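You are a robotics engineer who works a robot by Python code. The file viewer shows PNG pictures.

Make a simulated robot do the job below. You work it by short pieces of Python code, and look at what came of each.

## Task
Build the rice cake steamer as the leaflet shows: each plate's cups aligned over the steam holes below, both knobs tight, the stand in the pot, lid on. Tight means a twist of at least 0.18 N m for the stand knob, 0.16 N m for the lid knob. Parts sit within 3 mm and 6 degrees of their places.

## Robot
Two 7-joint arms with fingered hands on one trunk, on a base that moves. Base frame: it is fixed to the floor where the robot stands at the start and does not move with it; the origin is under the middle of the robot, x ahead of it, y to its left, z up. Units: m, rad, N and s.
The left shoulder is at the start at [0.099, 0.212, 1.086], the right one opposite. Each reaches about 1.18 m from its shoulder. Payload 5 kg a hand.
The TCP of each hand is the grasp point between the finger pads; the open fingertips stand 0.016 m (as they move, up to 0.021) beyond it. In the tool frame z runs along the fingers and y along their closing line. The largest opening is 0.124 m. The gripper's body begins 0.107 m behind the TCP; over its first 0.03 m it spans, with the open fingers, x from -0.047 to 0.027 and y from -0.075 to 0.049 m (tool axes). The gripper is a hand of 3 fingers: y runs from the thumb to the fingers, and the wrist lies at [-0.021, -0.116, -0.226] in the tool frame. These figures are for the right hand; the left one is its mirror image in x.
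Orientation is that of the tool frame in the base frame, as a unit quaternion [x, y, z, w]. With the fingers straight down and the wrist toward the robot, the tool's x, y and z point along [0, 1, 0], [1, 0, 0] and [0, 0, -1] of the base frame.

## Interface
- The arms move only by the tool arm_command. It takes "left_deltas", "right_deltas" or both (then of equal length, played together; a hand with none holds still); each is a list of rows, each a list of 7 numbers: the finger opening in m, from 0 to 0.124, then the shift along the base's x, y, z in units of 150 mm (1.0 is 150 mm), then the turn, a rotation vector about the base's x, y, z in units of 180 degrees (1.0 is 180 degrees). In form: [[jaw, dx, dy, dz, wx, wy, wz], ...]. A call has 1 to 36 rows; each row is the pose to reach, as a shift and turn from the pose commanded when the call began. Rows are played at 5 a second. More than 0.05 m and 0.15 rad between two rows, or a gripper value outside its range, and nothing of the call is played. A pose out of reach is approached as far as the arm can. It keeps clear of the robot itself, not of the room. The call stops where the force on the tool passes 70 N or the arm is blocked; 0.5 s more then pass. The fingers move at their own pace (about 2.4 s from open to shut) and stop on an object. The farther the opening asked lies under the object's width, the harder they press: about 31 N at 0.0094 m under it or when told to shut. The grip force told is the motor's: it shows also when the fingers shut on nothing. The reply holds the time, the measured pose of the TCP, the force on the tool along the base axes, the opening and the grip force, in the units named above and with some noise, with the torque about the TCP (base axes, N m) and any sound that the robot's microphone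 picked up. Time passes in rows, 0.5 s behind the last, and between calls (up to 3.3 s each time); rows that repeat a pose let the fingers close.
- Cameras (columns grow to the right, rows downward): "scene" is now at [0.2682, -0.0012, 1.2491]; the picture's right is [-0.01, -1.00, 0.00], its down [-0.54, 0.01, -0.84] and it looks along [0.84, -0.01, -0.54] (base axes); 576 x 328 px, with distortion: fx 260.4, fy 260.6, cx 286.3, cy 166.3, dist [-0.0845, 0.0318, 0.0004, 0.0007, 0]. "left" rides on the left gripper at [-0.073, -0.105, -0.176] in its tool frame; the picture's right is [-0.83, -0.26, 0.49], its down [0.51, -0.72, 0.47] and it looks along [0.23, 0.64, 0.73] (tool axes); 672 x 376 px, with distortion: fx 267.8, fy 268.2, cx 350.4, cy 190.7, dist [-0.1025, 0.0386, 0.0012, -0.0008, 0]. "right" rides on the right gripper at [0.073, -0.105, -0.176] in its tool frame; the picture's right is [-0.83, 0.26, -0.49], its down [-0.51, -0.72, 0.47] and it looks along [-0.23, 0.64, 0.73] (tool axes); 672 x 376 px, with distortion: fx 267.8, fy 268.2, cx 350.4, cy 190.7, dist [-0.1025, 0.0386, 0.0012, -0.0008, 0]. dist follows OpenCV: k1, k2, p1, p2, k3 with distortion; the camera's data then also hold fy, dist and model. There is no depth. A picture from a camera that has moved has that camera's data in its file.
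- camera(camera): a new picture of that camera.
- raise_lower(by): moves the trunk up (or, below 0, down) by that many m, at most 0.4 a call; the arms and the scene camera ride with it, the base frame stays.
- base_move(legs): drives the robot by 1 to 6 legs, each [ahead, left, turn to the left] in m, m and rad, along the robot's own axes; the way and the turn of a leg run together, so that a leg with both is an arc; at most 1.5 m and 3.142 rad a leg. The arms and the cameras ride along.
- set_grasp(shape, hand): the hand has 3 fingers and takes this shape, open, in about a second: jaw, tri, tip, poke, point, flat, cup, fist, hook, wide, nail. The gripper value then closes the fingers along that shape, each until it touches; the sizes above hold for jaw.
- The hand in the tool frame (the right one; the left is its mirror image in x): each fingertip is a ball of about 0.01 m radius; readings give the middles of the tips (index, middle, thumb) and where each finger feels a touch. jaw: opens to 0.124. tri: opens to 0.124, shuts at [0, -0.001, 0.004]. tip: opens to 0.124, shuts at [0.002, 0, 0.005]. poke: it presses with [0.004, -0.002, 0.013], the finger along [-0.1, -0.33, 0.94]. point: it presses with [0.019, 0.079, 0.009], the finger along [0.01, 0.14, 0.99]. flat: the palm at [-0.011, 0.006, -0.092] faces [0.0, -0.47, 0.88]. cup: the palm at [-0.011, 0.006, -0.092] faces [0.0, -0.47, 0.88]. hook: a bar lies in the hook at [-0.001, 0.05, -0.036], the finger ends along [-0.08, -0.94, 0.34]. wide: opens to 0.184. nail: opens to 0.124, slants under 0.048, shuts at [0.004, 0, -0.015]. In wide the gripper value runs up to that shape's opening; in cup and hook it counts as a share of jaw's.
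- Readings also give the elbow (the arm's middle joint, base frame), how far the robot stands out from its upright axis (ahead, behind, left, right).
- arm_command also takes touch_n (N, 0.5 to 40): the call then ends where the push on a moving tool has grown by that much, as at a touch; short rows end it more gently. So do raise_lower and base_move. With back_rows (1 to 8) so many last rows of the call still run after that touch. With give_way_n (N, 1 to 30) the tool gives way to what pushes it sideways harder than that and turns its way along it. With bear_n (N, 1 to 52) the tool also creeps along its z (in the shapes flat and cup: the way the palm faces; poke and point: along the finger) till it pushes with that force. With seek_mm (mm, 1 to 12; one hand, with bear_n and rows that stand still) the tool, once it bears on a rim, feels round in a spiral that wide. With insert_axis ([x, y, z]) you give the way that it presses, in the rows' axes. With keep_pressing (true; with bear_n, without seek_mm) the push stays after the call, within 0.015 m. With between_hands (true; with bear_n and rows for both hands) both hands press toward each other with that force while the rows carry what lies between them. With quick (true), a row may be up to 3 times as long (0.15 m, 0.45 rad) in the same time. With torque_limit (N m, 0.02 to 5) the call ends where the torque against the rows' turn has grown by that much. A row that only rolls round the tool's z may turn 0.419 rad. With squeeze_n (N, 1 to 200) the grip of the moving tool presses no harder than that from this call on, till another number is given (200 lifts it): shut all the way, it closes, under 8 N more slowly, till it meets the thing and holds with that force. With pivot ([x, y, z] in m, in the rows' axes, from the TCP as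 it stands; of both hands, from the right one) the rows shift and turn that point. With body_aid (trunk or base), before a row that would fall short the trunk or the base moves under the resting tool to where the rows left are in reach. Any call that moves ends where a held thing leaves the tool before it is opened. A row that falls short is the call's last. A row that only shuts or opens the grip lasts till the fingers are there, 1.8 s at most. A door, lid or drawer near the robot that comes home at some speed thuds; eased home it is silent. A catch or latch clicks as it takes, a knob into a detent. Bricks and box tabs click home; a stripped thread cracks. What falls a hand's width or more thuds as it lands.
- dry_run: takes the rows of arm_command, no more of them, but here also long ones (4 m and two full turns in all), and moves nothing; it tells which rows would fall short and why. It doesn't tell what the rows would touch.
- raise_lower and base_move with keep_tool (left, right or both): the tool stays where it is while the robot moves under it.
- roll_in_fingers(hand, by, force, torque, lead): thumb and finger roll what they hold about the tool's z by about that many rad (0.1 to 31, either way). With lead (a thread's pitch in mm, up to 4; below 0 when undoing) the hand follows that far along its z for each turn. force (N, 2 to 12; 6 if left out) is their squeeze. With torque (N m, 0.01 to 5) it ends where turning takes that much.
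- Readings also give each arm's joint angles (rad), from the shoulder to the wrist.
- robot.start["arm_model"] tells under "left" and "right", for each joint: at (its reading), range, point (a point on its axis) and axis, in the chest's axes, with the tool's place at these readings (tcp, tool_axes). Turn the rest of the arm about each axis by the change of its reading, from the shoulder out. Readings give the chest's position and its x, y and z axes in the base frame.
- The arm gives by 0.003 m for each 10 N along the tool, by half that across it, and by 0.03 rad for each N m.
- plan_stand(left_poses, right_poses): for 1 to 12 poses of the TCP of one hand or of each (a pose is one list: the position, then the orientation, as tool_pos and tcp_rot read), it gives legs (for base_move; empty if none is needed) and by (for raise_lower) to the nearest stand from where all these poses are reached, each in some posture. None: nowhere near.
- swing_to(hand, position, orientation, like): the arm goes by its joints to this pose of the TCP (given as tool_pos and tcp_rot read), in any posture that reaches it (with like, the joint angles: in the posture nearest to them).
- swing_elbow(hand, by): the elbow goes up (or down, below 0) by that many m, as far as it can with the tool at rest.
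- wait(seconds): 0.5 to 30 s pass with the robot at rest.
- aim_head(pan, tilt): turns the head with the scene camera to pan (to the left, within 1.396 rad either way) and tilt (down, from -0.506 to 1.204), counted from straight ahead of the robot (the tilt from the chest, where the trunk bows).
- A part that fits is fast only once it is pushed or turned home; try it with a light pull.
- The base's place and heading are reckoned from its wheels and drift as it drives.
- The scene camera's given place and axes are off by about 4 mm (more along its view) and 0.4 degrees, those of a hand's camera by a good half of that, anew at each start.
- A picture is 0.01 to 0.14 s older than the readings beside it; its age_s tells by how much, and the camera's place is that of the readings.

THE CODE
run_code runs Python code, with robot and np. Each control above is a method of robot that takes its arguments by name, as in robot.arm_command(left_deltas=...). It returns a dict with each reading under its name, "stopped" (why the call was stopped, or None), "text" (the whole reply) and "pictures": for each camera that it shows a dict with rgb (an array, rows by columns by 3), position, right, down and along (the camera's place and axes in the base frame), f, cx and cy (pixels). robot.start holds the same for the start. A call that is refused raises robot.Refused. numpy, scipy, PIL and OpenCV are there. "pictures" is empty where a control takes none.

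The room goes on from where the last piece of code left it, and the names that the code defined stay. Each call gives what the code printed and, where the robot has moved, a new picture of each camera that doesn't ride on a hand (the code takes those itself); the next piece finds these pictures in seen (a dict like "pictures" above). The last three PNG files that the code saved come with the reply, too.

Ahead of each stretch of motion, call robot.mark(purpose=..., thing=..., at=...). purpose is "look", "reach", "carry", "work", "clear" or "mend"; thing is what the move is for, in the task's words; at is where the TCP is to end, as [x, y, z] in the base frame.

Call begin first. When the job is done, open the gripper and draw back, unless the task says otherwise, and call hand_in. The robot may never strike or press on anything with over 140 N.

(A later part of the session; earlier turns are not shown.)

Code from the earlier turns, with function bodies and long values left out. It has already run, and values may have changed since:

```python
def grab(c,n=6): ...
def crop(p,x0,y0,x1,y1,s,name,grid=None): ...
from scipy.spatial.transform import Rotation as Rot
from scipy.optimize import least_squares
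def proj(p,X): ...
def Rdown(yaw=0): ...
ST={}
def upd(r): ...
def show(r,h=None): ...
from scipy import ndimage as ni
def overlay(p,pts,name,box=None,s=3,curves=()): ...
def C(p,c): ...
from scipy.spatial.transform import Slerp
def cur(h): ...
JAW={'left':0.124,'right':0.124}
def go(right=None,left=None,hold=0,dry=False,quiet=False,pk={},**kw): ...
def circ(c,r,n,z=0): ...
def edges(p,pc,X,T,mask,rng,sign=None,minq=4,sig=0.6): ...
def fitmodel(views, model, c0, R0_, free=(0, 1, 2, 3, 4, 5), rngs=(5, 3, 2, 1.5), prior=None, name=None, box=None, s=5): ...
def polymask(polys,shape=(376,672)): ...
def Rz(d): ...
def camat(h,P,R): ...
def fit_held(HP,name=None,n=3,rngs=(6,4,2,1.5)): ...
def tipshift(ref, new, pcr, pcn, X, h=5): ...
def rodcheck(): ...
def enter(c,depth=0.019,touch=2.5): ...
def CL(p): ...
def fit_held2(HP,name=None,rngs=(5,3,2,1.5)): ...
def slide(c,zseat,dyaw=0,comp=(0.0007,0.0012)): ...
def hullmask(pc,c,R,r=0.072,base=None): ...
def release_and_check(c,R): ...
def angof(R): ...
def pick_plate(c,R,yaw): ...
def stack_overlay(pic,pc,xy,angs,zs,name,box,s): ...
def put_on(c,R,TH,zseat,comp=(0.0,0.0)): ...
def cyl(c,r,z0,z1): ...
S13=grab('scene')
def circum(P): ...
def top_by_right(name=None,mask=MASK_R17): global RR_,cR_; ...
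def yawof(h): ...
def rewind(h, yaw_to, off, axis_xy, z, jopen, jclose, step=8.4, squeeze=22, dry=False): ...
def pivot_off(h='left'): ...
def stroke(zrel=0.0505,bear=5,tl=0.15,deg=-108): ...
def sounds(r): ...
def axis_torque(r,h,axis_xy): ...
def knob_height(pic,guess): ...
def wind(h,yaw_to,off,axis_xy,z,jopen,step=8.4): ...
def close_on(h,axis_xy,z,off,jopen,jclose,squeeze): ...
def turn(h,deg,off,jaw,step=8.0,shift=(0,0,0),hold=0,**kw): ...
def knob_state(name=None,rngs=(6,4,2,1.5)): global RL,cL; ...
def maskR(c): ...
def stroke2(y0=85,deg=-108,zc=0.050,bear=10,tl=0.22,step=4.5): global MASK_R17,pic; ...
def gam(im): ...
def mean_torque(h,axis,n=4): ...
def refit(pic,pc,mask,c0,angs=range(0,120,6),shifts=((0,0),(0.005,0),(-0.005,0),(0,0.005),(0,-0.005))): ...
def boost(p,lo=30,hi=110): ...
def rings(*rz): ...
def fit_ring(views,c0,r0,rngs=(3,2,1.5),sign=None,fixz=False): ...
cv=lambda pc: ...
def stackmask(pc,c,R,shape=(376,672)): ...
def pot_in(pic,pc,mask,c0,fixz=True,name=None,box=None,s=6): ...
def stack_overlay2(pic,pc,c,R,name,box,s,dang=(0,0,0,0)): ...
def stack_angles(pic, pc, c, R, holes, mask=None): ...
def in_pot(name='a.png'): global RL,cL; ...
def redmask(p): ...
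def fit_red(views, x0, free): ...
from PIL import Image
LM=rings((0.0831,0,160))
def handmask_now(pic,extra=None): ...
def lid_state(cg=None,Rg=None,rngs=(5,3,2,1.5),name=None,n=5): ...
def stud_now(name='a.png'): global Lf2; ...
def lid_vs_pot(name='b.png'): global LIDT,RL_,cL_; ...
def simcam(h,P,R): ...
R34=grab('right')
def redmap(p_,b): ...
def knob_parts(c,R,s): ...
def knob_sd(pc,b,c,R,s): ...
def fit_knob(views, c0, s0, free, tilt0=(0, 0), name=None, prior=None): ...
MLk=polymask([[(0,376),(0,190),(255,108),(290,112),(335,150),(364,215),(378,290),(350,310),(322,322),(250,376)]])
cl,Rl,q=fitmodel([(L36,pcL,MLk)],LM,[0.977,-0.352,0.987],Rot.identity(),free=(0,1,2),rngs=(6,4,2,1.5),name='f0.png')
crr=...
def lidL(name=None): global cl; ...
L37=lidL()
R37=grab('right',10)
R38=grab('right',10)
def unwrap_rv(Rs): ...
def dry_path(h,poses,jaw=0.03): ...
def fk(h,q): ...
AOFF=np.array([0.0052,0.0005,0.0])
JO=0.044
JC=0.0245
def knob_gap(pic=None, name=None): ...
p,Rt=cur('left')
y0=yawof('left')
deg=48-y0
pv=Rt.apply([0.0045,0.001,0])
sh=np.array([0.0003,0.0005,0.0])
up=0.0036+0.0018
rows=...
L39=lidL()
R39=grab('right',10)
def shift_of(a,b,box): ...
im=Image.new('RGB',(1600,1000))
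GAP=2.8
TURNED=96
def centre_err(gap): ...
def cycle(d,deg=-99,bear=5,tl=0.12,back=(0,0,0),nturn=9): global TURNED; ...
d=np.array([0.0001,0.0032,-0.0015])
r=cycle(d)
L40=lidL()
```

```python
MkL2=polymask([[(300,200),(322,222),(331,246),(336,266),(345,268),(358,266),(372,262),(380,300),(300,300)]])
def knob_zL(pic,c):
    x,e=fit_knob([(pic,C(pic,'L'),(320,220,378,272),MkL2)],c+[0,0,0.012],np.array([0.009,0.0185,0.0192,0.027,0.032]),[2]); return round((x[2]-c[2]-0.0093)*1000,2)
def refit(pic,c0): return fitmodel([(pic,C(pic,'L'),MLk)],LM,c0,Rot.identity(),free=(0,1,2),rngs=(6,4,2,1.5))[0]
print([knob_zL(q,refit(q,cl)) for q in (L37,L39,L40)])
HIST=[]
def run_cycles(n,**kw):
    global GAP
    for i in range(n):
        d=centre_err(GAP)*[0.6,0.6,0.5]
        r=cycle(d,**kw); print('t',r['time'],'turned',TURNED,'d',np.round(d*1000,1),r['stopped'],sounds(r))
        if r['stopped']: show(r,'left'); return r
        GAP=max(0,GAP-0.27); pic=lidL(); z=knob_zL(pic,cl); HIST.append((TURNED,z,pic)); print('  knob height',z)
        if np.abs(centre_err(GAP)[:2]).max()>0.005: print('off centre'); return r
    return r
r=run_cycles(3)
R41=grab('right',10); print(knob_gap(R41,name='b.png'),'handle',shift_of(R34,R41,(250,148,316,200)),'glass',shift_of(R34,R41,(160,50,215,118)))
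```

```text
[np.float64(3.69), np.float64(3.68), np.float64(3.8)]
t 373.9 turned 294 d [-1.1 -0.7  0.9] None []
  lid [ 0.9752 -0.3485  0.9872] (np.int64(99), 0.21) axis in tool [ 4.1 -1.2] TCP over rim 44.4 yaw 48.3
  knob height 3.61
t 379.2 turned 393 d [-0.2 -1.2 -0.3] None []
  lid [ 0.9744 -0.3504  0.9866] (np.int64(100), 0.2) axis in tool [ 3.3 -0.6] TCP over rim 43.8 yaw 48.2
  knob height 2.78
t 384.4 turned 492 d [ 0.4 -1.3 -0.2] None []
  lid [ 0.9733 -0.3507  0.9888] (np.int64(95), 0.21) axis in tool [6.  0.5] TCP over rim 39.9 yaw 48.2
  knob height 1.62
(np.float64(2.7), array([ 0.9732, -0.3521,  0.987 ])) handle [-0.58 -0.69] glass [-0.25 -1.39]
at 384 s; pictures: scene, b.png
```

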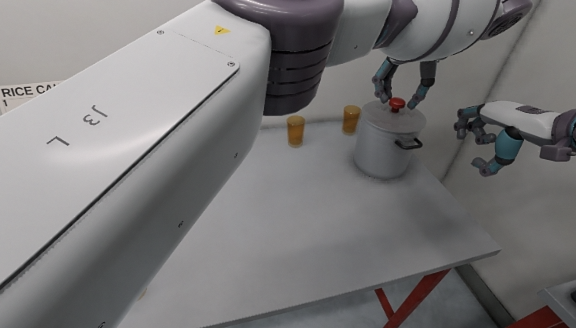

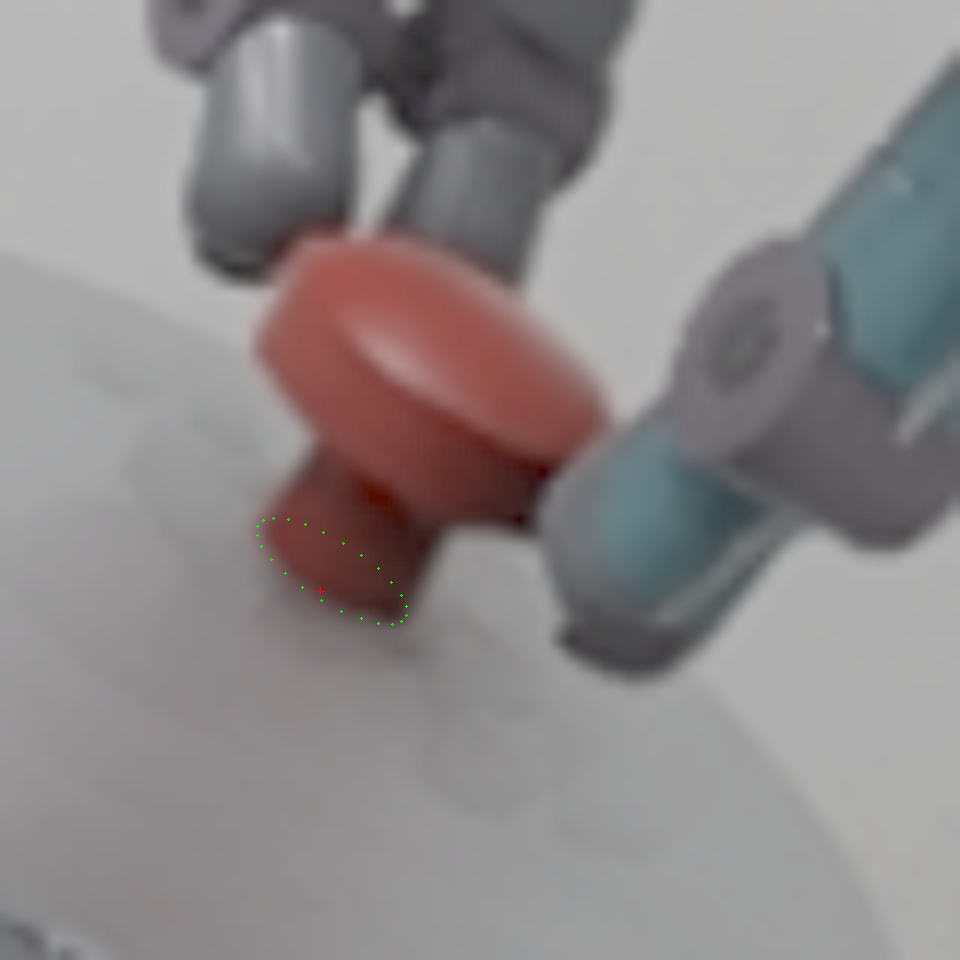

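```python
r=run_cycles(4)
R42=grab('right',10); print(knob_gap(R42,name='b.png'),'handle',shift_of(R34,R42,(250,148,316,200)),'glass',shift_of(R34,R42,(160,50,215,118)))
```

```text
t 389.5 turned 591 d [-0.4  0.3  1.7] None []
  lid [ 0.9739 -0.3495  0.9886] (np.int64(97), 0.23) axis in tool [5.7 1. ] TCP over rim 43.3 yaw 48.3
  knob height 1.65
t 395.4 turned 690 d [-0.   0.5 -0.2] None []
  lid [ 0.9752 -0.3507  0.9887] (np.int64(96), 0.25) axis in tool [ 4.3 -0.3] TCP over rim 43.5 yaw 48.3
  knob height 1.3
t 401.8 turned 789 d [ 0.1 -0.7 -0.4] None []
  lid [ 0.974  -0.3501  0.9884] (np.int64(97), 0.23) axis in tool [3.9 0.1] TCP over rim 43.4 yaw 48.3
  knob height 0.91
t 407.7 turned 888 d [ 0.4 -0.7 -0.5] None []
  lid [ 0.9742 -0.3519  0.9885] (np.int64(95), 0.17) axis in tool [5.1 0.4] TCP over rim 42.0 yaw 48.3
  knob height 1.07
(np.float64(1.7), array([ 0.9729, -0.353 ,  0.987 ])) handle [-0.53 -0.51] glass [-0.18 -1.27]
at 408 s; pictures: scene, b.png
```

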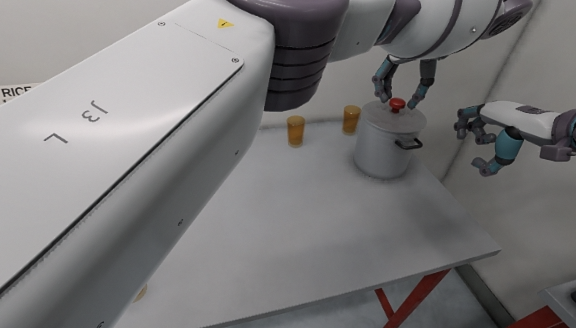

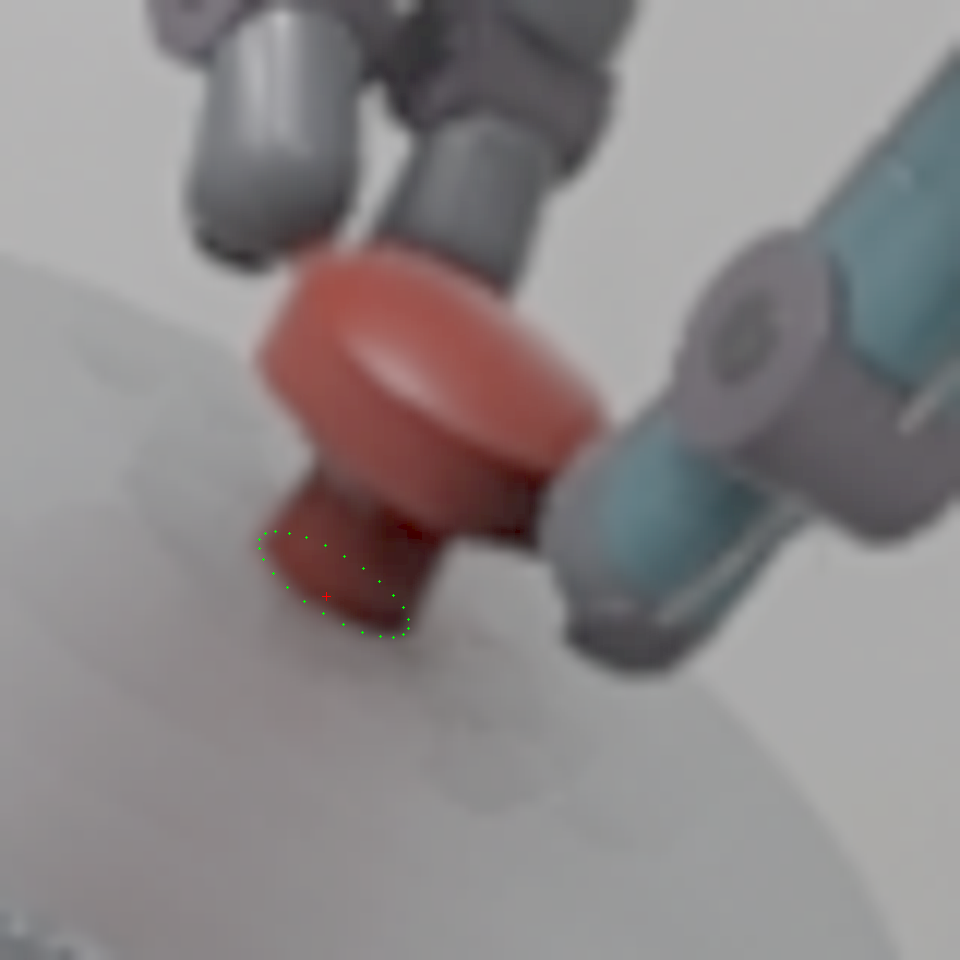

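```python
def grip_turn(d,deg=-99,bear=8,tl=0.11,nturn=11,jc=JC,sq=24):
    global TURNED
    p,Rt=cur('left'); y0=yawof('left'); pv=Rt.apply(AOFF+[0,0,0.005]); d=np.array(d)
    e=np.linspace(0,1,nturn+1)[1:]; e=0.7*e+0.3*(e*e*(3-2*e))
    rows=[[jc,*(d/0.15),0,0,0]]*2+[[jc,*(d/0.15),0,0,deg*f/180] for f in e]
    r=upd(robot.arm_command(left_deltas=[list(map(float,x)) for x in rows],pivot=list(map(float,pv)),bear_n=bear,torque_limit=tl,squeeze_n=sq)); JAW['left']=jc
    TURNED+=y0-yawof('left'); return r
def rewind(z_to,bear,y_to=48.3,sh=(0,0)):
    p,Rt=cur('left'); deg=y_to-yawof('left'); pv=Rt.apply(AOFF+[0,0,0.005]); u0=0.0007*bear; up=u0+(z_to-p[2])
    n=max(2,int(np.ceil(abs(deg)/15))); e=np.linspace(0,1,n+1)[1:]; e=0.5*e+0.5*(e*e*(3-2*e))
    rows=[[JO,0,0,u0/0.15,0,0,0]]+[[JO,sh[0]*f/0.15,sh[1]*f/0.15,(u0+(up-u0)*min(1,2*f))/0.15,0,0,deg*f/180] for f in e]
    r=upd(robot.arm_command(left_deltas=[list(map(float,x)) for x in rows],pivot=list(map(float,pv)))); JAW['left']=JO; return r
def strokes(n,bear=8):
    global GAP
    for i in range(n):
        d=centre_err(GAP)*[0.6,0.6,0.5]; z0=cur('left')[0][2]+d[2]
        r=grip_turn(d,bear=bear); T=axis_torque(r,'left',cl)
        print('t',r['time'],'turned',round(TURNED),'d',np.round(d*1000,1),'T',round(T,3),'F',r['left_force'],'z',r['left_tool_pos'][2],'touch',r.get('left_touch'),r['stopped'],sounds(r))
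        if r['stopped'] or abs(T)>0.085: show(r,'left'); return r
        r=rewind(z0,bear); GAP=max(0,GAP-0.27); pic=lidL(); print('  knob height',knob_zL(pic,cl),knob_gap())
        if np.abs(centre_err(GAP)).max()>0.005: print('off centre',centre_err(GAP)); return r
    return r
GAP=0.8
r=strokes(2)
```

```text
t 411.8 turned 987 d [ 0.  -0.1  0. ] T 0.078 F [1.0, 0.8, 7.9] z 1.0275 touch [[-0.0063, 0.0177, 0.0035], [0.0141, 0.0189, 0.004], [0.0009, -0.0182, 0.0037]] None []
  lid [ 0.9754 -0.3498  0.9867] (np.int64(97), 0.14) axis in tool [5.3 2.5] TCP over rim 45.8 yaw 48.3
  knob height 1.85 (np.float64(0.1), array([ 0.9771, -0.3515,  0.987 ]))
t 416.9 turned 1086 d [ 0.8  0.9 -2.1] T 0.007 F [-0.8, 2.2, 6.8] z 1.0294 touch [[-0.0047, 0.0163, 0.0065], [0.0137, 0.0189, 0.0053], [0.0018, -0.0184, 0.006]] None []
  lid [ 0.9757 -0.3481  0.9868] (np.int64(93), 0.16) axis in tool [6.5 4. ] TCP over rim 46.0 yaw 48.3
  knob height 1.2 (np.float64(-0.2), array([ 0.9772, -0.3493,  0.987 ]))
at 419 s; pictures: scene
```

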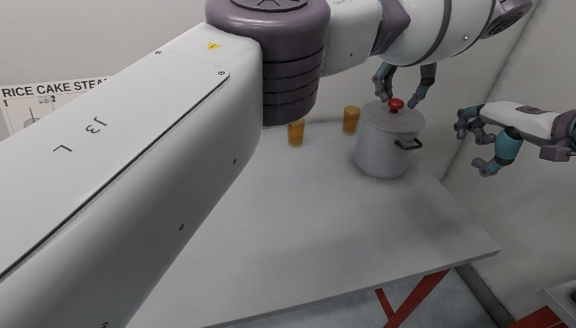

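```python
def rewind(z_to,bear,y_to=48.3,sh=(0,0),k=0.0004):
    p,Rt=cur('left'); deg=y_to-yawof('left'); pv=Rt.apply(AOFF+[0,0,0.005]); u0=k*bear; up=u0+(z_to-p[2])
    n=max(2,int(np.ceil(abs(deg)/15))); e=np.linspace(0,1,n+1)[1:]; e=0.5*e+0.5*(e*e*(3-2*e))
    rows=[[JO,0,0,u0/0.15,0,0,0]]+[[JO,sh[0]*f/0.15,sh[1]*f/0.15,(u0+(up-u0)*min(1,2*f))/0.15,0,0,deg*f/180] for f in e]
    r=upd(robot.arm_command(left_deltas=[list(map(float,x)) for x in rows],pivot=list(map(float,pv)))); JAW['left']=JO; return r
def strokes(n,bear=8):
    global GAP
    for i in range(n):
        d=centre_err(GAP)*[0.7,0.7,0.7]; z0=cur('left')[0][2]+d[2]
        r=grip_turn(d,bear=bear); T=axis_torque(r,'left',cl)
        print('t',r['time'],'turned',round(TURNED),'d',np.round(d*1000,1),'T',round(T,3),'F',r['left_force'],'z',r['left_tool_pos'][2],'touch',r.get('left_touch'),r['stopped'],sounds(r))
        if r['stopped'] or abs(T)>0.09: show(r,'left'); return r
        r=rewind(z0,bear); GAP=max(0,GAP-0.27); pic=lidL(); print('  knob height',knob_zL(pic,cl),knob_gap())
        if np.abs(centre_err(GAP)).max()>0.006: print('off centre',centre_err(GAP)); return r
    return r
GAP=0.3
r=strokes(3)
print(knob_gap(name='b.png'))
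```

```text
t 421.1 turned 1130 d [ 1.   2.4 -3.2] T 0.046 F [-0.5, -1.4, 3.3] z 1.0276 touch [[-0.0062, 0.0171, 0.0045], [0.0142, 0.0193, 0.0041], [0.001, -0.0174, 0.0047]] stopped in row 8 (left hand): the torque grew by the amount asked; the commanded pose is now the measured one []
t 421.1 stopped stopped in row 8 (left hand): the torque grew by the amount asked; the commanded pose is now the measured one
left [0.9762, -0.355, 1.0276] rpy [ 0.5 -0.2  4.1] F [-0.5, -1.4, 3.3] T [0.0, 0.05, 0.05] w 0.0331 g 24.3 
   q [2.276, -0.094, -1.627, 1.162, -2.035, 1.433, -1.766] el [0.6919, 0.0672, 1.2491] tips [[-0.0089, 0.0227, 0.0044], [0.0164, 0.0262, 0.0037], [-0.0013, -0.025, 0.0027]]
  >> left_touch: [[-0.0062, 0.0171, 0.0045], [0.0142, 0.0193, 0.0041], [0.001, -0.0174, 0.0047]]
  >> left joints allow a turn about the tool's z of: [1.047, -0.873]
  >> stopped in row 8 (left hand): the torque grew by the amount asked; the commanded pose is now the measured one
(np.float64(-0.1), array([ 0.9767, -0.35  ,  0.987 ]))
at 421 s; pictures: scene, b.png
```

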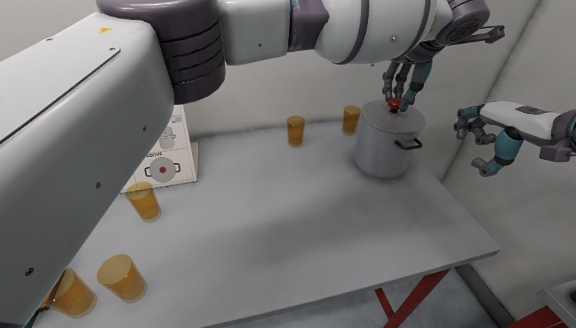

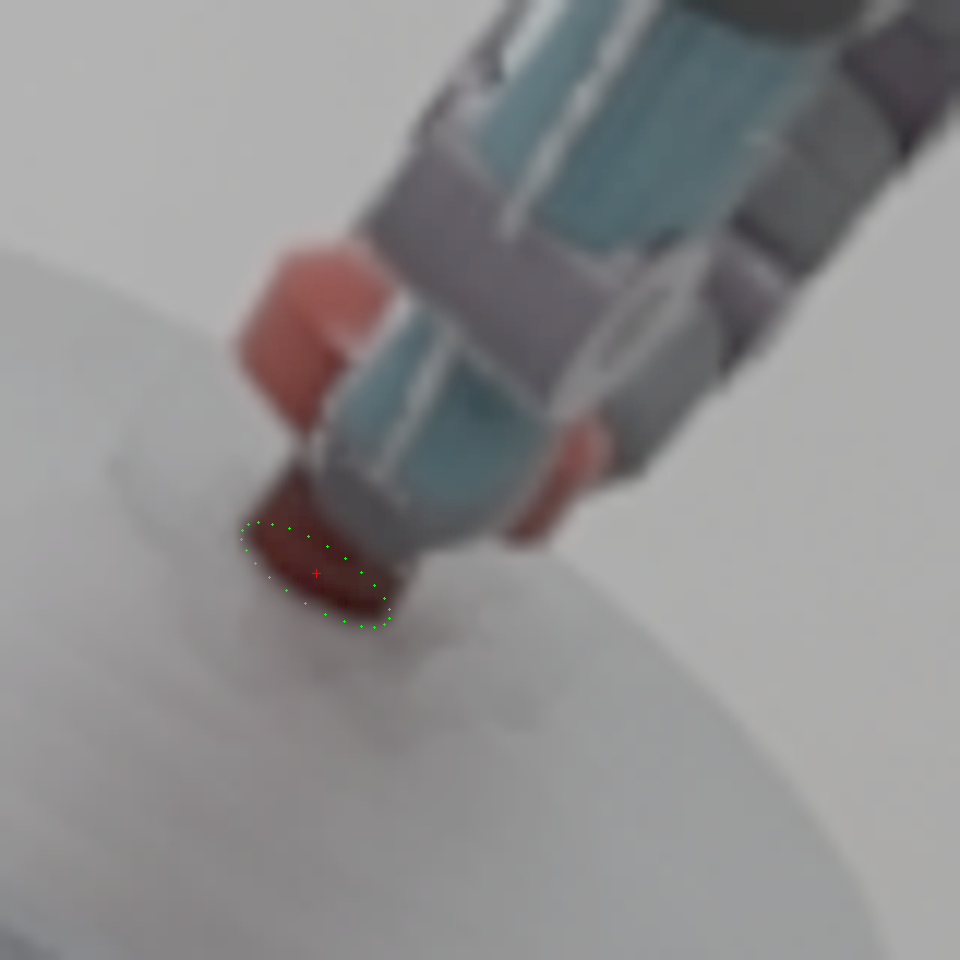

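```python
r=turn('left',-54,AOFF+[0,0,0.005],0.022,step=3.5,bear_n=13,torque_limit=0.18,squeeze_n=28); show(r,'left'); print(sounds(r),axis_torque(r,'left',cl))
L43=lidL(); print('mean torque',mean_torque('left',cl,3),ST['left_mean force'])
R43=grab('right',8); print(knob_gap(R43,name='b.png'),'handle',shift_of(R34,R43,(250,148,316,200)),'glass',shift_of(R34,R43,(160,50,215,118)))
```

```text
t 422.5 stopped stopped in row 3 (left hand): the torque grew by the amount asked; the commanded pose is now the measured one
left [0.9744, -0.3551, 1.0287] rpy [ 0.5  0.2 -3.4] F [1.1, -1.4, 2.5] T [0.01, 0.0, 0.13] w 0.032 g 27.8 
   q [2.271, -0.063, -1.616, 1.196, -2.025, 1.363, -1.876] el [0.6918, 0.084, 1.2453] tips [[-0.0089, 0.0227, 0.0044], [0.0164, 0.0262, 0.0037], [-0.0013, -0.025, 0.0027]]
  >> left_touch: [[-0.0043, 0.0183, 0.0037], [0.0137, 0.0179, 0.0033], [0.0002, -0.0184, 0.0045]]
  >> left joints allow a turn about the tool's z of: [0.873, -1.047]
  >> stopped in row 3 (left hand): the torque grew by the amount asked; the commanded pose is now the measured one
[] 0.1394631670395701
  lid [ 0.9764 -0.349   0.9859] (np.int64(85), 0.1) axis in tool [6.2 1.6] TCP over rim 42.8 yaw -3.4
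mean torque (0.165, array([0.17, 0.13, 0.19])) [-0.3, -1.5, 3.98]
(np.float64(-0.2), array([ 0.9768, -0.3502,  0.987 ])) handle [-0.42 -0.2 ] glass [ 0.06 -0.7 ]
at 424 s; pictures: scene, b.png
```

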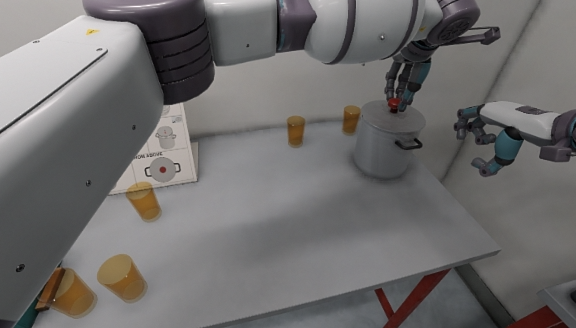

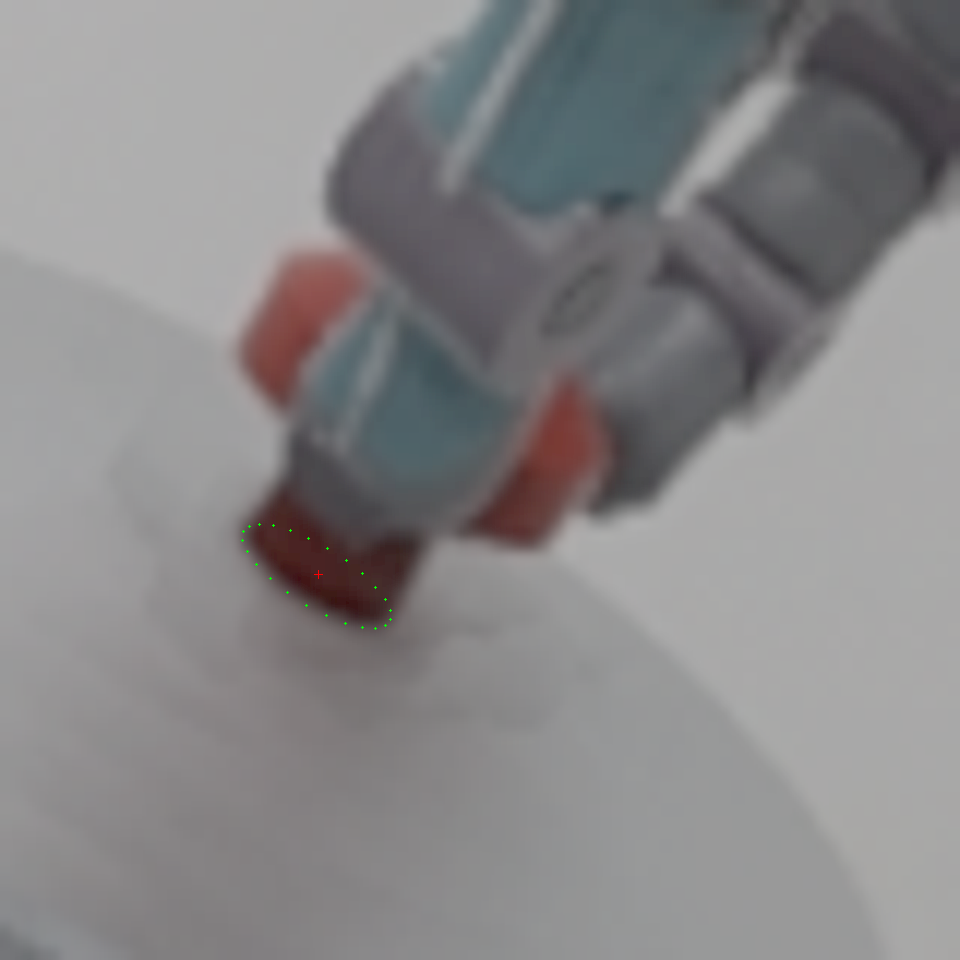

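```python
p,Rt=cur('left'); pv=Rt.apply(AOFF+[0,0,0.005])
rows=[[0.022,0,0,0,0,0,0]]*3+[[0.022,0,0,0,0,0,-a/180] for a in (1.5,3.0,4.2,5.0,5.0)]
r=upd(robot.arm_command(left_deltas=rows,pivot=list(map(float,pv)),bear_n=12,torque_limit=0.2)); show(r,'left'); print(sounds(r),axis_torque(r,'left',cl))
L44=lidL(); print('mean torque',mean_torque('left',cl,4),ST['left_mean force'])
R44=grab('right',8); print(knob_gap(R44),'handle',shift_of(R34,R44,(250,148,316,200)),'glass',shift_of(R34,R44,(160,50,215,118)))
```

```text
t 426.4 stopped None
left [0.9749, -0.3547, 1.028] rpy [ 0.5 -0.3 -8. ] F [1.2, -1.2, 13.7] T [0.03, 0.0, 0.28] w 0.0322 g 28.2 
   q [2.264, -0.044, -1.613, 1.213, -2.023, 1.318, -1.943] el [0.6944, 0.0917, 1.2469] tips [[-0.0073, 0.0232, 0.0044], [0.0164, 0.0262, 0.0037], [-0.0013, -0.025, 0.0027]]
  >> left_touch: [[-0.0054, 0.0181, 0.0043], [0.0141, 0.0186, 0.0037], [0.0012, -0.0182, 0.0035]]
  >> left joints allow a turn about the tool's z of: [0.698, -1.047]
[] 0.288627578684362
  lid [ 0.9762 -0.3476  0.9866] (np.int64(85), 0.12) axis in tool [7.2 0.3] TCP over rim 41.4 yaw -8.0
mean torque (0.279, array([0.31, 0.26, 0.28, 0.27])) [0.48, -1.72, 12.94]
(np.float64(0.1), array([ 0.975 , -0.3512,  0.987 ])) handle [-0.26  0.09] glass [ 0.36 -0.3 ]
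at 428 s; pictures: scene
```

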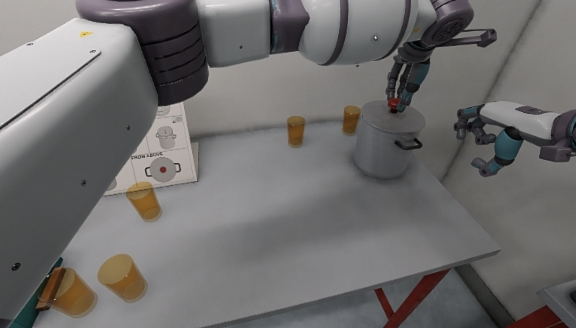

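```python
L44=grab('left',12); R44=grab('right',12)
gam(crop(L44,280,170,500,376,4.5,'l.png')).save('l.png')
q=dict(R44); a=R44['rgb'].astype(float); q['rgb']=np.clip((a-70)*3.2,0,255).astype(np.uint8)
crop(q,235,75,375,205,7.5,'r.png')
q=dict(R34); a=R34['rgb'].astype(float); q['rgb']=np.clip((a-70)*3.2,0,255).astype(np.uint8)
crop(q,235,75,375,205,7.5,'b.png')
```

```text
at 428 s; pictures: l.png, r.png, b.png
```

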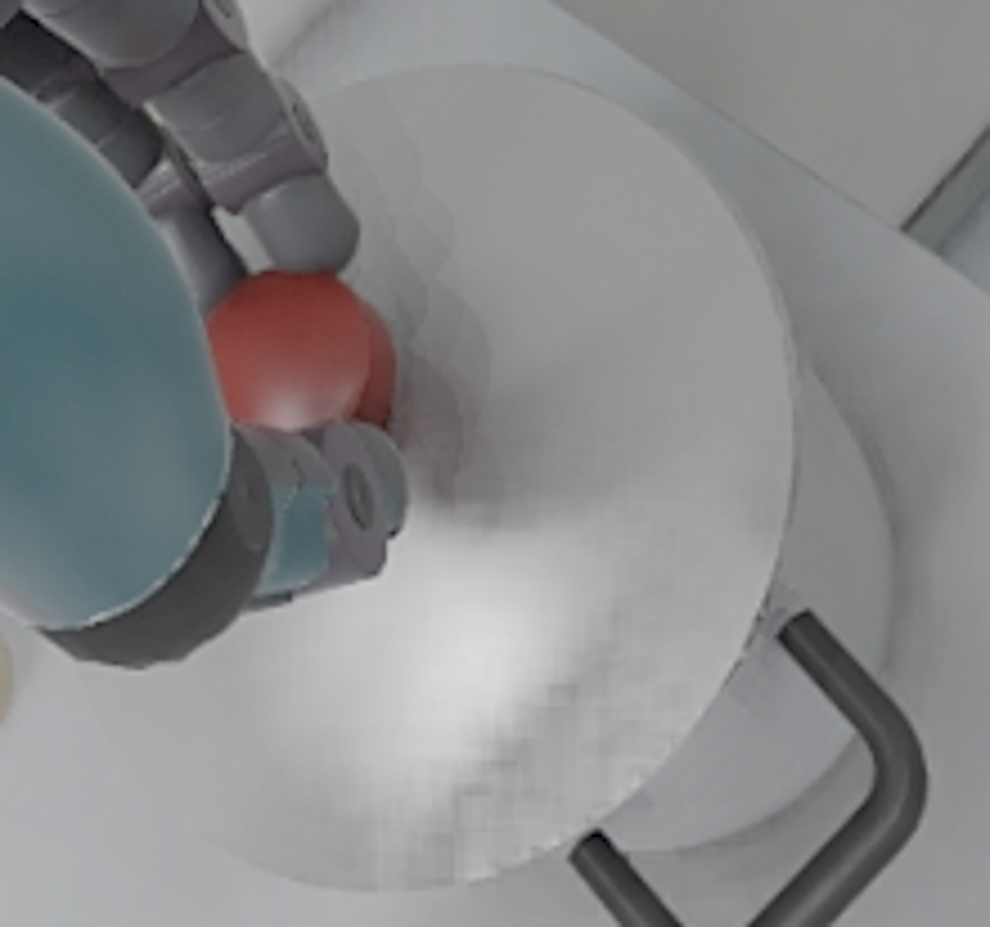

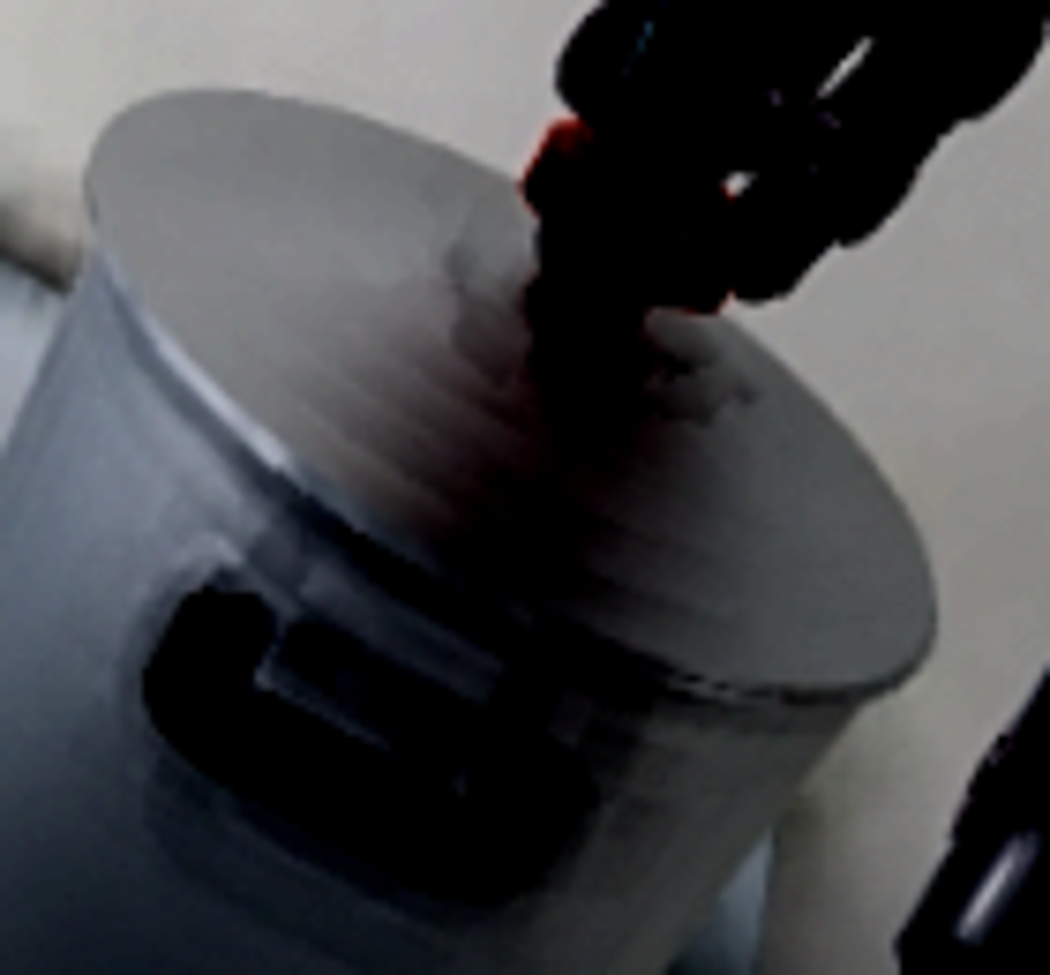

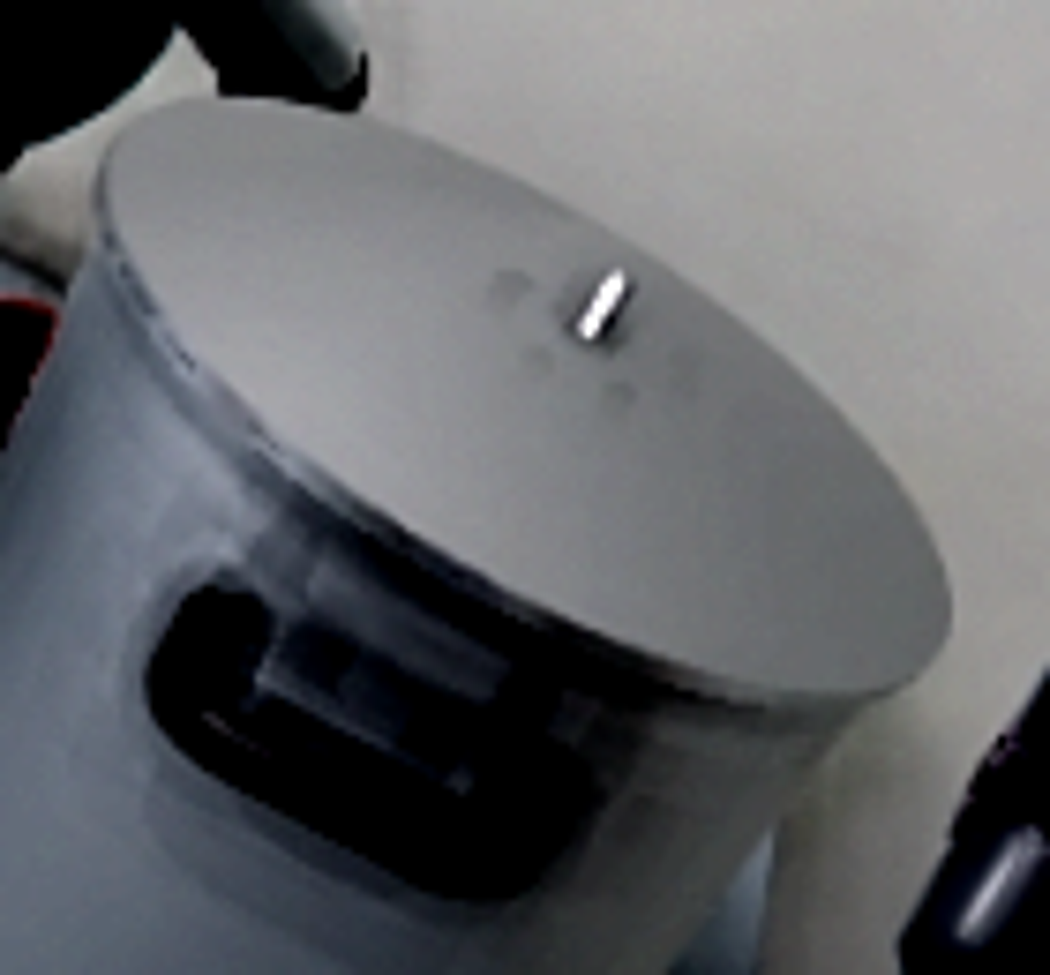

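```python
robot.mark(purpose='clear',thing='lid knob (red)',at=[0.86,-0.08,1.06])
p,Rt=cur('left'); pv=Rt.apply(AOFF+[0,0,0.005])
rows=[[0.022,a*0.0008/0.15,-a*0.0028/0.15,z/0.15,0,0,w/180] for a,z,w in ((0,0.002,4),(0.4,0.005,7),(1,0.0065,8))]
r=upd(robot.arm_command(left_deltas=rows,pivot=list(map(float,pv)))); show(r,'left'); print(sounds(r),axis_torque(r,'left',cl))
L45=lidL(); R45=grab('right',12)
def lid_rel(pic):
    h=shift_of(R34,pic,(250,148,316,200)); 
    a=shift_of(R34,pic,(243,94,256,108)); b=shift_of(R34,pic,(350,135,368,168)); return 'handle',h,'lid left end',a-h,'lid right end',b-h
print(lid_rel(R44)); print(lid_rel(R45))
```

```text
t 429.3 stopped None
left [0.9747, -0.3563, 1.028] rpy [ 0.2 -0.2 -0.5] F [-1.5, -1.3, 2.2] T [0.01, 0.0, 0.11] w 0.0316 g 27.8 
   q [2.272, -0.079, -1.623, 1.183, -2.032, 1.386, -1.827] el [0.6908, 0.0754, 1.2457] tips [[-0.009, 0.0216, 0.0038], [0.0158, 0.0274, 0.0043], [0.0036, -0.0256, 0.002]]
  >> left_touch: [[-0.0044, 0.0172, 0.0043], [0.0159, 0.0208, 0.0039], [0.0056, -0.0179, 0.0025]]
  >> left joints allow a turn about the tool's z of: [0.873, -0.873]
[] 0.09889968340955631
  lid [ 0.9762 -0.3484  0.9849] (np.int64(79), 0.11) axis in tool [7.9 1.4] TCP over rim 43.1 yaw -0.5
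('handle', array([-0.26,  0.09]), 'lid left end', array([-1.17,  4.  ]), 'lid right end', array([-1.29, -0.07]))
('handle', array([-0.38, -0.01]), 'lid left end', array([-1.23,  3.46]), 'lid right end', array([-1.03, -0.14]))
at 429 s; pictures: scene
```

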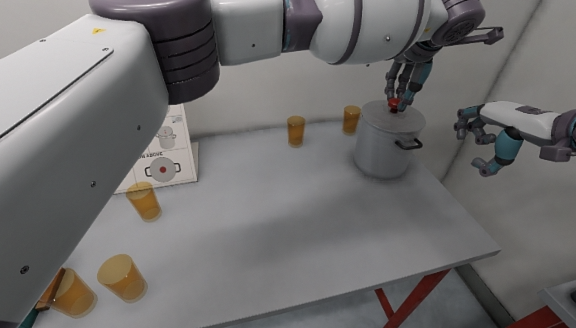

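```python
p,Rt=cur('left'); pr_,Rr_=cur('right')
RLV=Rz(-42)*Rot.from_rotvec([0,-12,0],degrees=True)*Rdown(0); PLV=np.array([0.84,-0.11,1.05])
Lw=[(p+[0,0,0.055],None,0.056),(np.array([0.92,-0.25,1.095]),Slerp([0,1],Rot.concatenate([Rt,RLV]))(0.5),0.07),(PLV,RLV,0.08)]
Rw=[(np.array([0.755,-0.475,1.0]),None,0.08)]
pk=dict(v=0.035,blend=0.02,ramp=3)
d=go(left=Lw,right=Rw,dry=True,pk=pk)
if 'every row' in d['text']:
    robot.mark(purpose='clear',thing='lid knob (red)',at=list(map(float,PLV)))
    r=upd(robot.arm_command(left_deltas=[[0.052,0,0,0.001/0.15,0,0,0]]*2)); JAW['left']=0.052; print(r['left_gripper_width'],r['left_force'],r.get('left_touch'),sounds(r))
    if r['left_gripper_width']>0.045 and not r.get('left_touch'):
        r=go(left=Lw,right=Rw,pk=pk); print(sounds(r))
L46=grab('left',12); R46=grab('right',12); S46=grab('scene',12)
Image.fromarray(L46['rgb']).resize((1344,752),Image.LANCZOS).save('l.png')
Image.fromarray(R46['rgb']).resize((1344,752),Image.LANCZOS).save('r.png')
Image.fromarray(S46['rgb']).resize((1440,820),Image.LANCZOS).save('s.png')
```

```text
13 rows every row is in reach
left fingertips at the last pose, as now bent (base frame): [[0.853, -0.132, 1.05], [0.873, -0.117, 1.051], [0.827, -0.091, 1.042]]
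right fingertips at the last pose, as now bent (base frame): [[0.783, -0.468, 1.024], [0.734, -0.492, 1.051], [0.718, -0.479, 1.001]]
0.0531 [0.2, 0.7, 0.6] None []
t 433.9 stopped None
left [0.8412, -0.1105, 1.0525] rpy [  0.6 -12.  -42.1] F [-0.9, -0.7, 0.1] T [-0.01, -0.01, -0.01] w 0.0768 g 0.0 
   q [2.222, 0.714, -1.525, 2.061, -2.026, 0.97, -2.351] el [0.61, 0.4345, 1.2177] tips [[-0.0087, 0.049, 0.0056], [0.0151, 0.0488, 0.0044], [0.0, -0.0497, 0.0027]]
right [0.7565, -0.4745, 1.0009] rpy [  0.4 -19.7   9.6] F [-0.2, 0.1, -0.1] T [0.03, -0.03, -0.03] w 0.0772 g 0.0 
   q [1.456, 1.719, -0.969, 2.307, -2.183, 0.623, -2.34] el [0.1971, -0.7513, 1.2185] tips [[-0.0004, 0.0489, 0.0054], [-0.0127, -0.0053, -0.0569], [0.0007, -0.0503, 0.0032]]
  >> left joints allow a turn about the tool's z of: [0.349, -5.76]
  >> right joints allow a turn about the tool's z of: [5.76, -0.175]
[]
at 434 s; pictures: scene, l.png, r.png, s.png
```

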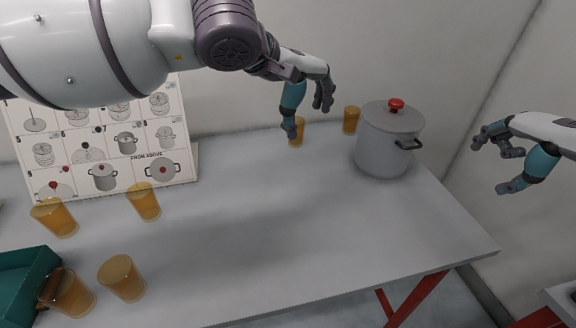

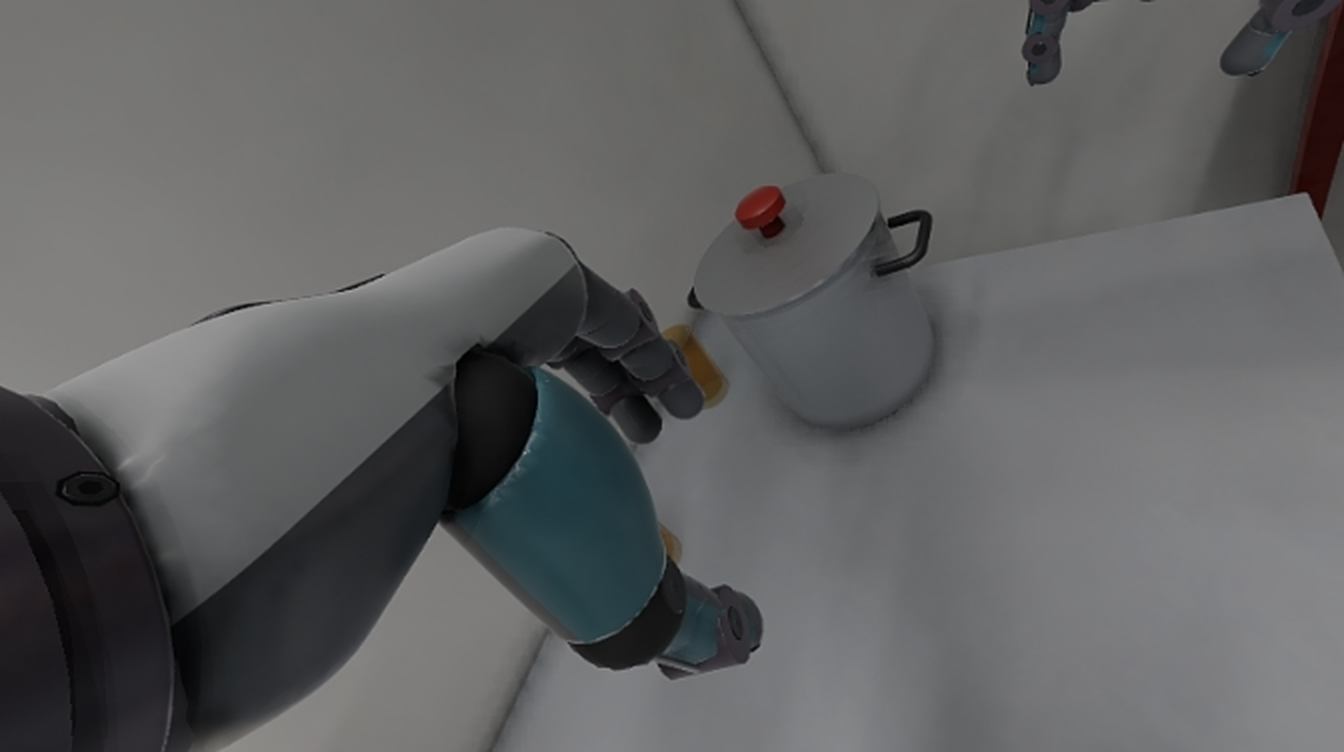

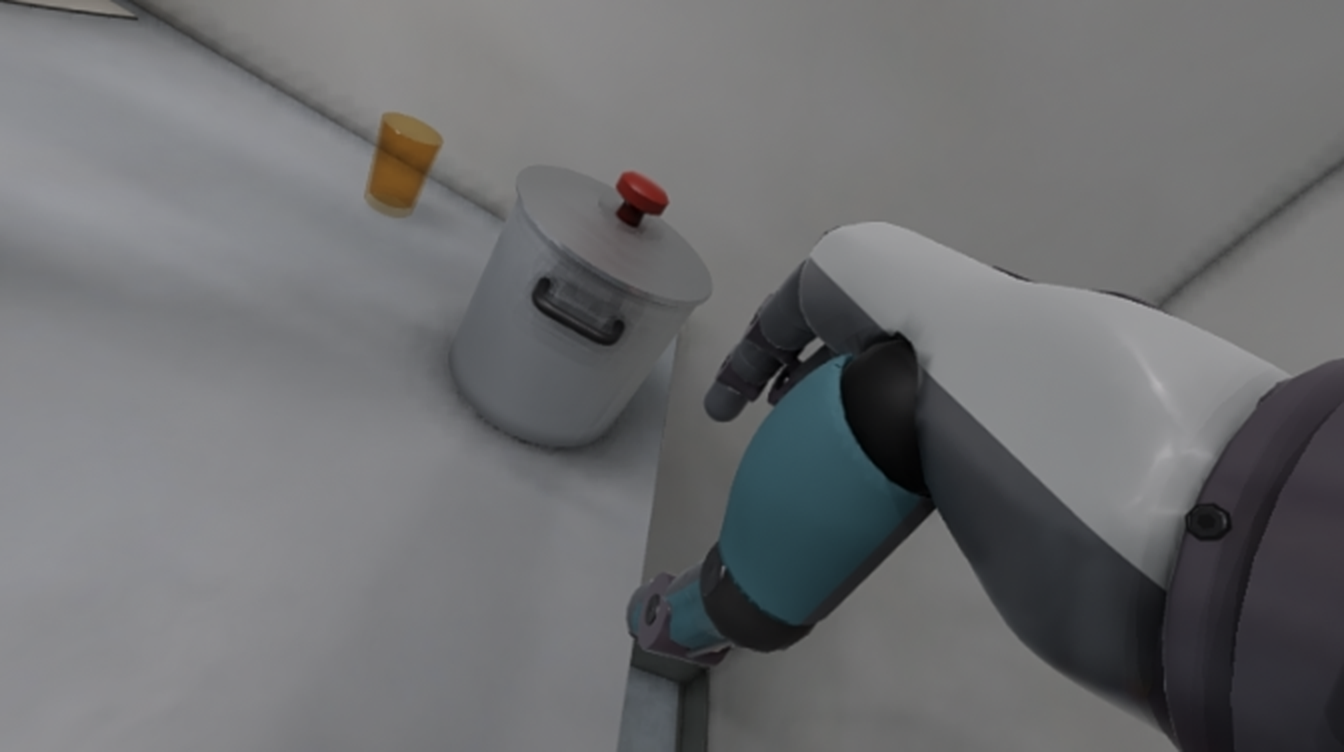

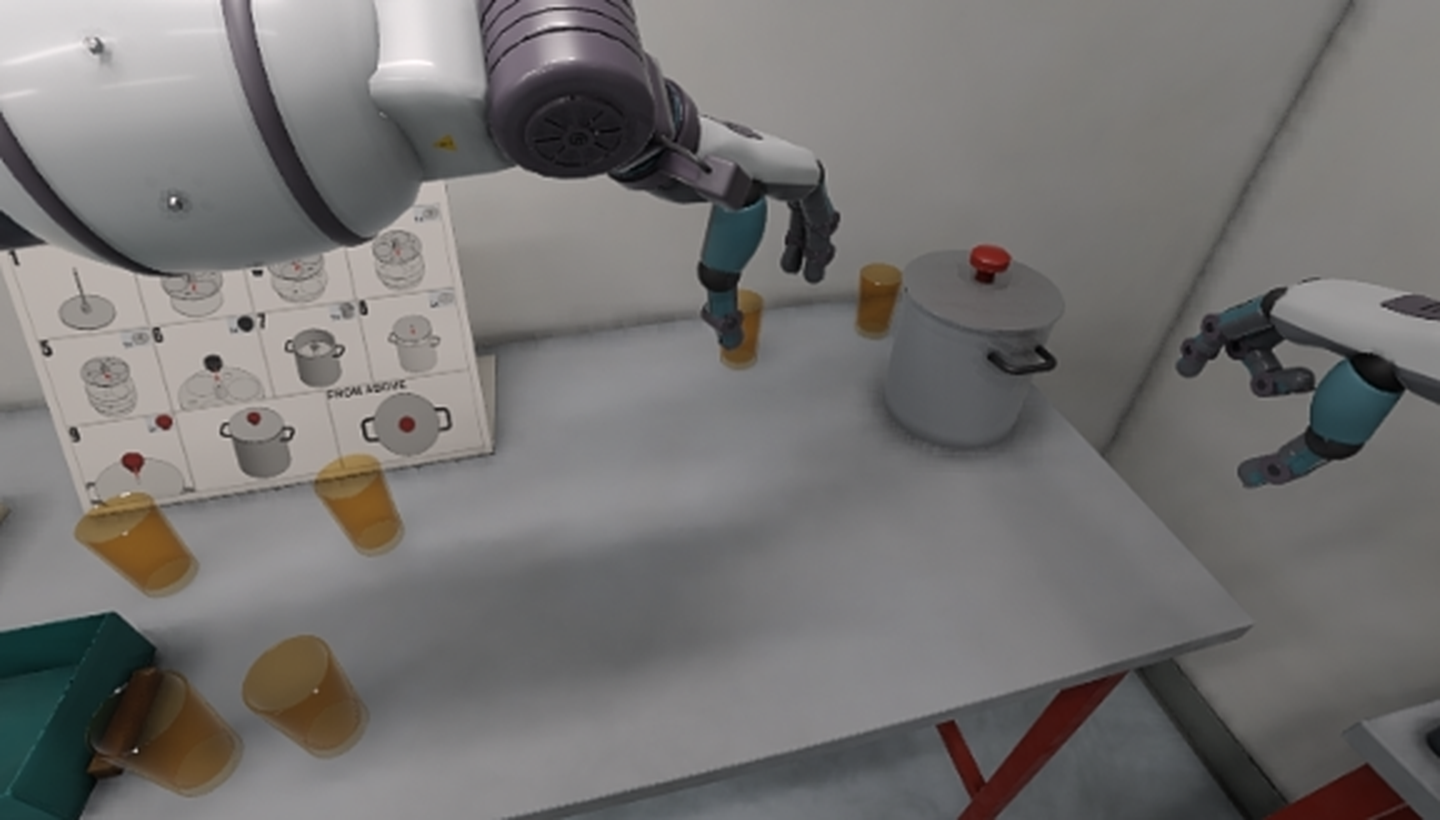

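```python
def lid_and_wall(pic,pc,name,box):
    a=pic['rgb'].astype(float); redm=ni.binary_dilation((a[...,0]-0.5*(a[...,1]+a[...,2]))>15,iterations=2).astype(np.uint8)
    c,R,q=fitmodel([(pic,pc,redm)],LM,[0.9765,-0.350,0.9875],Rot.identity(),free=(0,1,2,3,4),rngs=(4,3,2,1.2))
    v=(c-np.array(pc['position']))[:2]; D=np.linalg.norm(v); v/=D; n=np.array([-v[1],v[0]]); zs=np.linspace(0.845,0.965,40); out=[]; pts=[]
    for sg in (1,-1):
        rw=0.078
        for rng in (3,2):
            al=np.arcsin(rw/D); xy=c[:2]+rw*(sg*n*np.cos(al)-v*np.sin(al)); X=np.c_[np.tile(xy,(40,1)),zs]
            uv,nr,ok,qq=edges(pic,pc,X,np.tile([0,0,1.],(40,1)),None,rng,None,minq=1.2,sig=0.8)
            du=((proj(pc,X+0.001*np.r_[sg*n,0])-proj(pc,X))*nr).sum(1); e=((uv-proj(pc,X))*nr).sum(1)/du
            top=ok&(zs>0.90); rw+=np.median(e[top])*0.001
        out.append(rw); pts.append(uv[ok])
    print('lid',np.round(c,4),'tilt',np.round(np.degrees(R.apply([0,0,1])[:2]),1),q,'wall half widths',np.round(out,4),'lid offset along',np.round(n,2),round(-(out[0]-out[1])/2*1000,1),'mm')
    gam(overlay(pic,[],name,box,6,pts+[proj(pc,c+R.apply(LM[0][::3]))])).save(name)
lid_and_wall(L46,C(L46,'L'),'a.png',(335,75,485,225))
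lid_and_wall(R46,C(R46,'R'),'b.png',(215,75,365,230))
im=Image.new('RGB',(1152,1312)); im.paste(Image.fromarray(S13['rgb']).resize((1152,656),Image.LANCZOS),(0,0)); im.paste(Image.fromarray(S46['rgb']).resize((1152,656),Image.LANCZOS),(0,656)); im.save('c.png')
```

```text
lid [ 0.9786 -0.3497  0.9852] tilt [-0.9  1.1] (np.int64(108), 0.1) wall half widths [0.0773 0.0812] lid offset along [0.69 0.73] 2.0 mm
lid [ 0.9764 -0.3481  0.9884] tilt [0.2 0.1] (np.int64(125), 0.07) wall half widths [0.077  0.0803] lid offset along [-0.21  0.98] 1.7 mm
at 434 s; pictures: a.png, b.png, c.png
```

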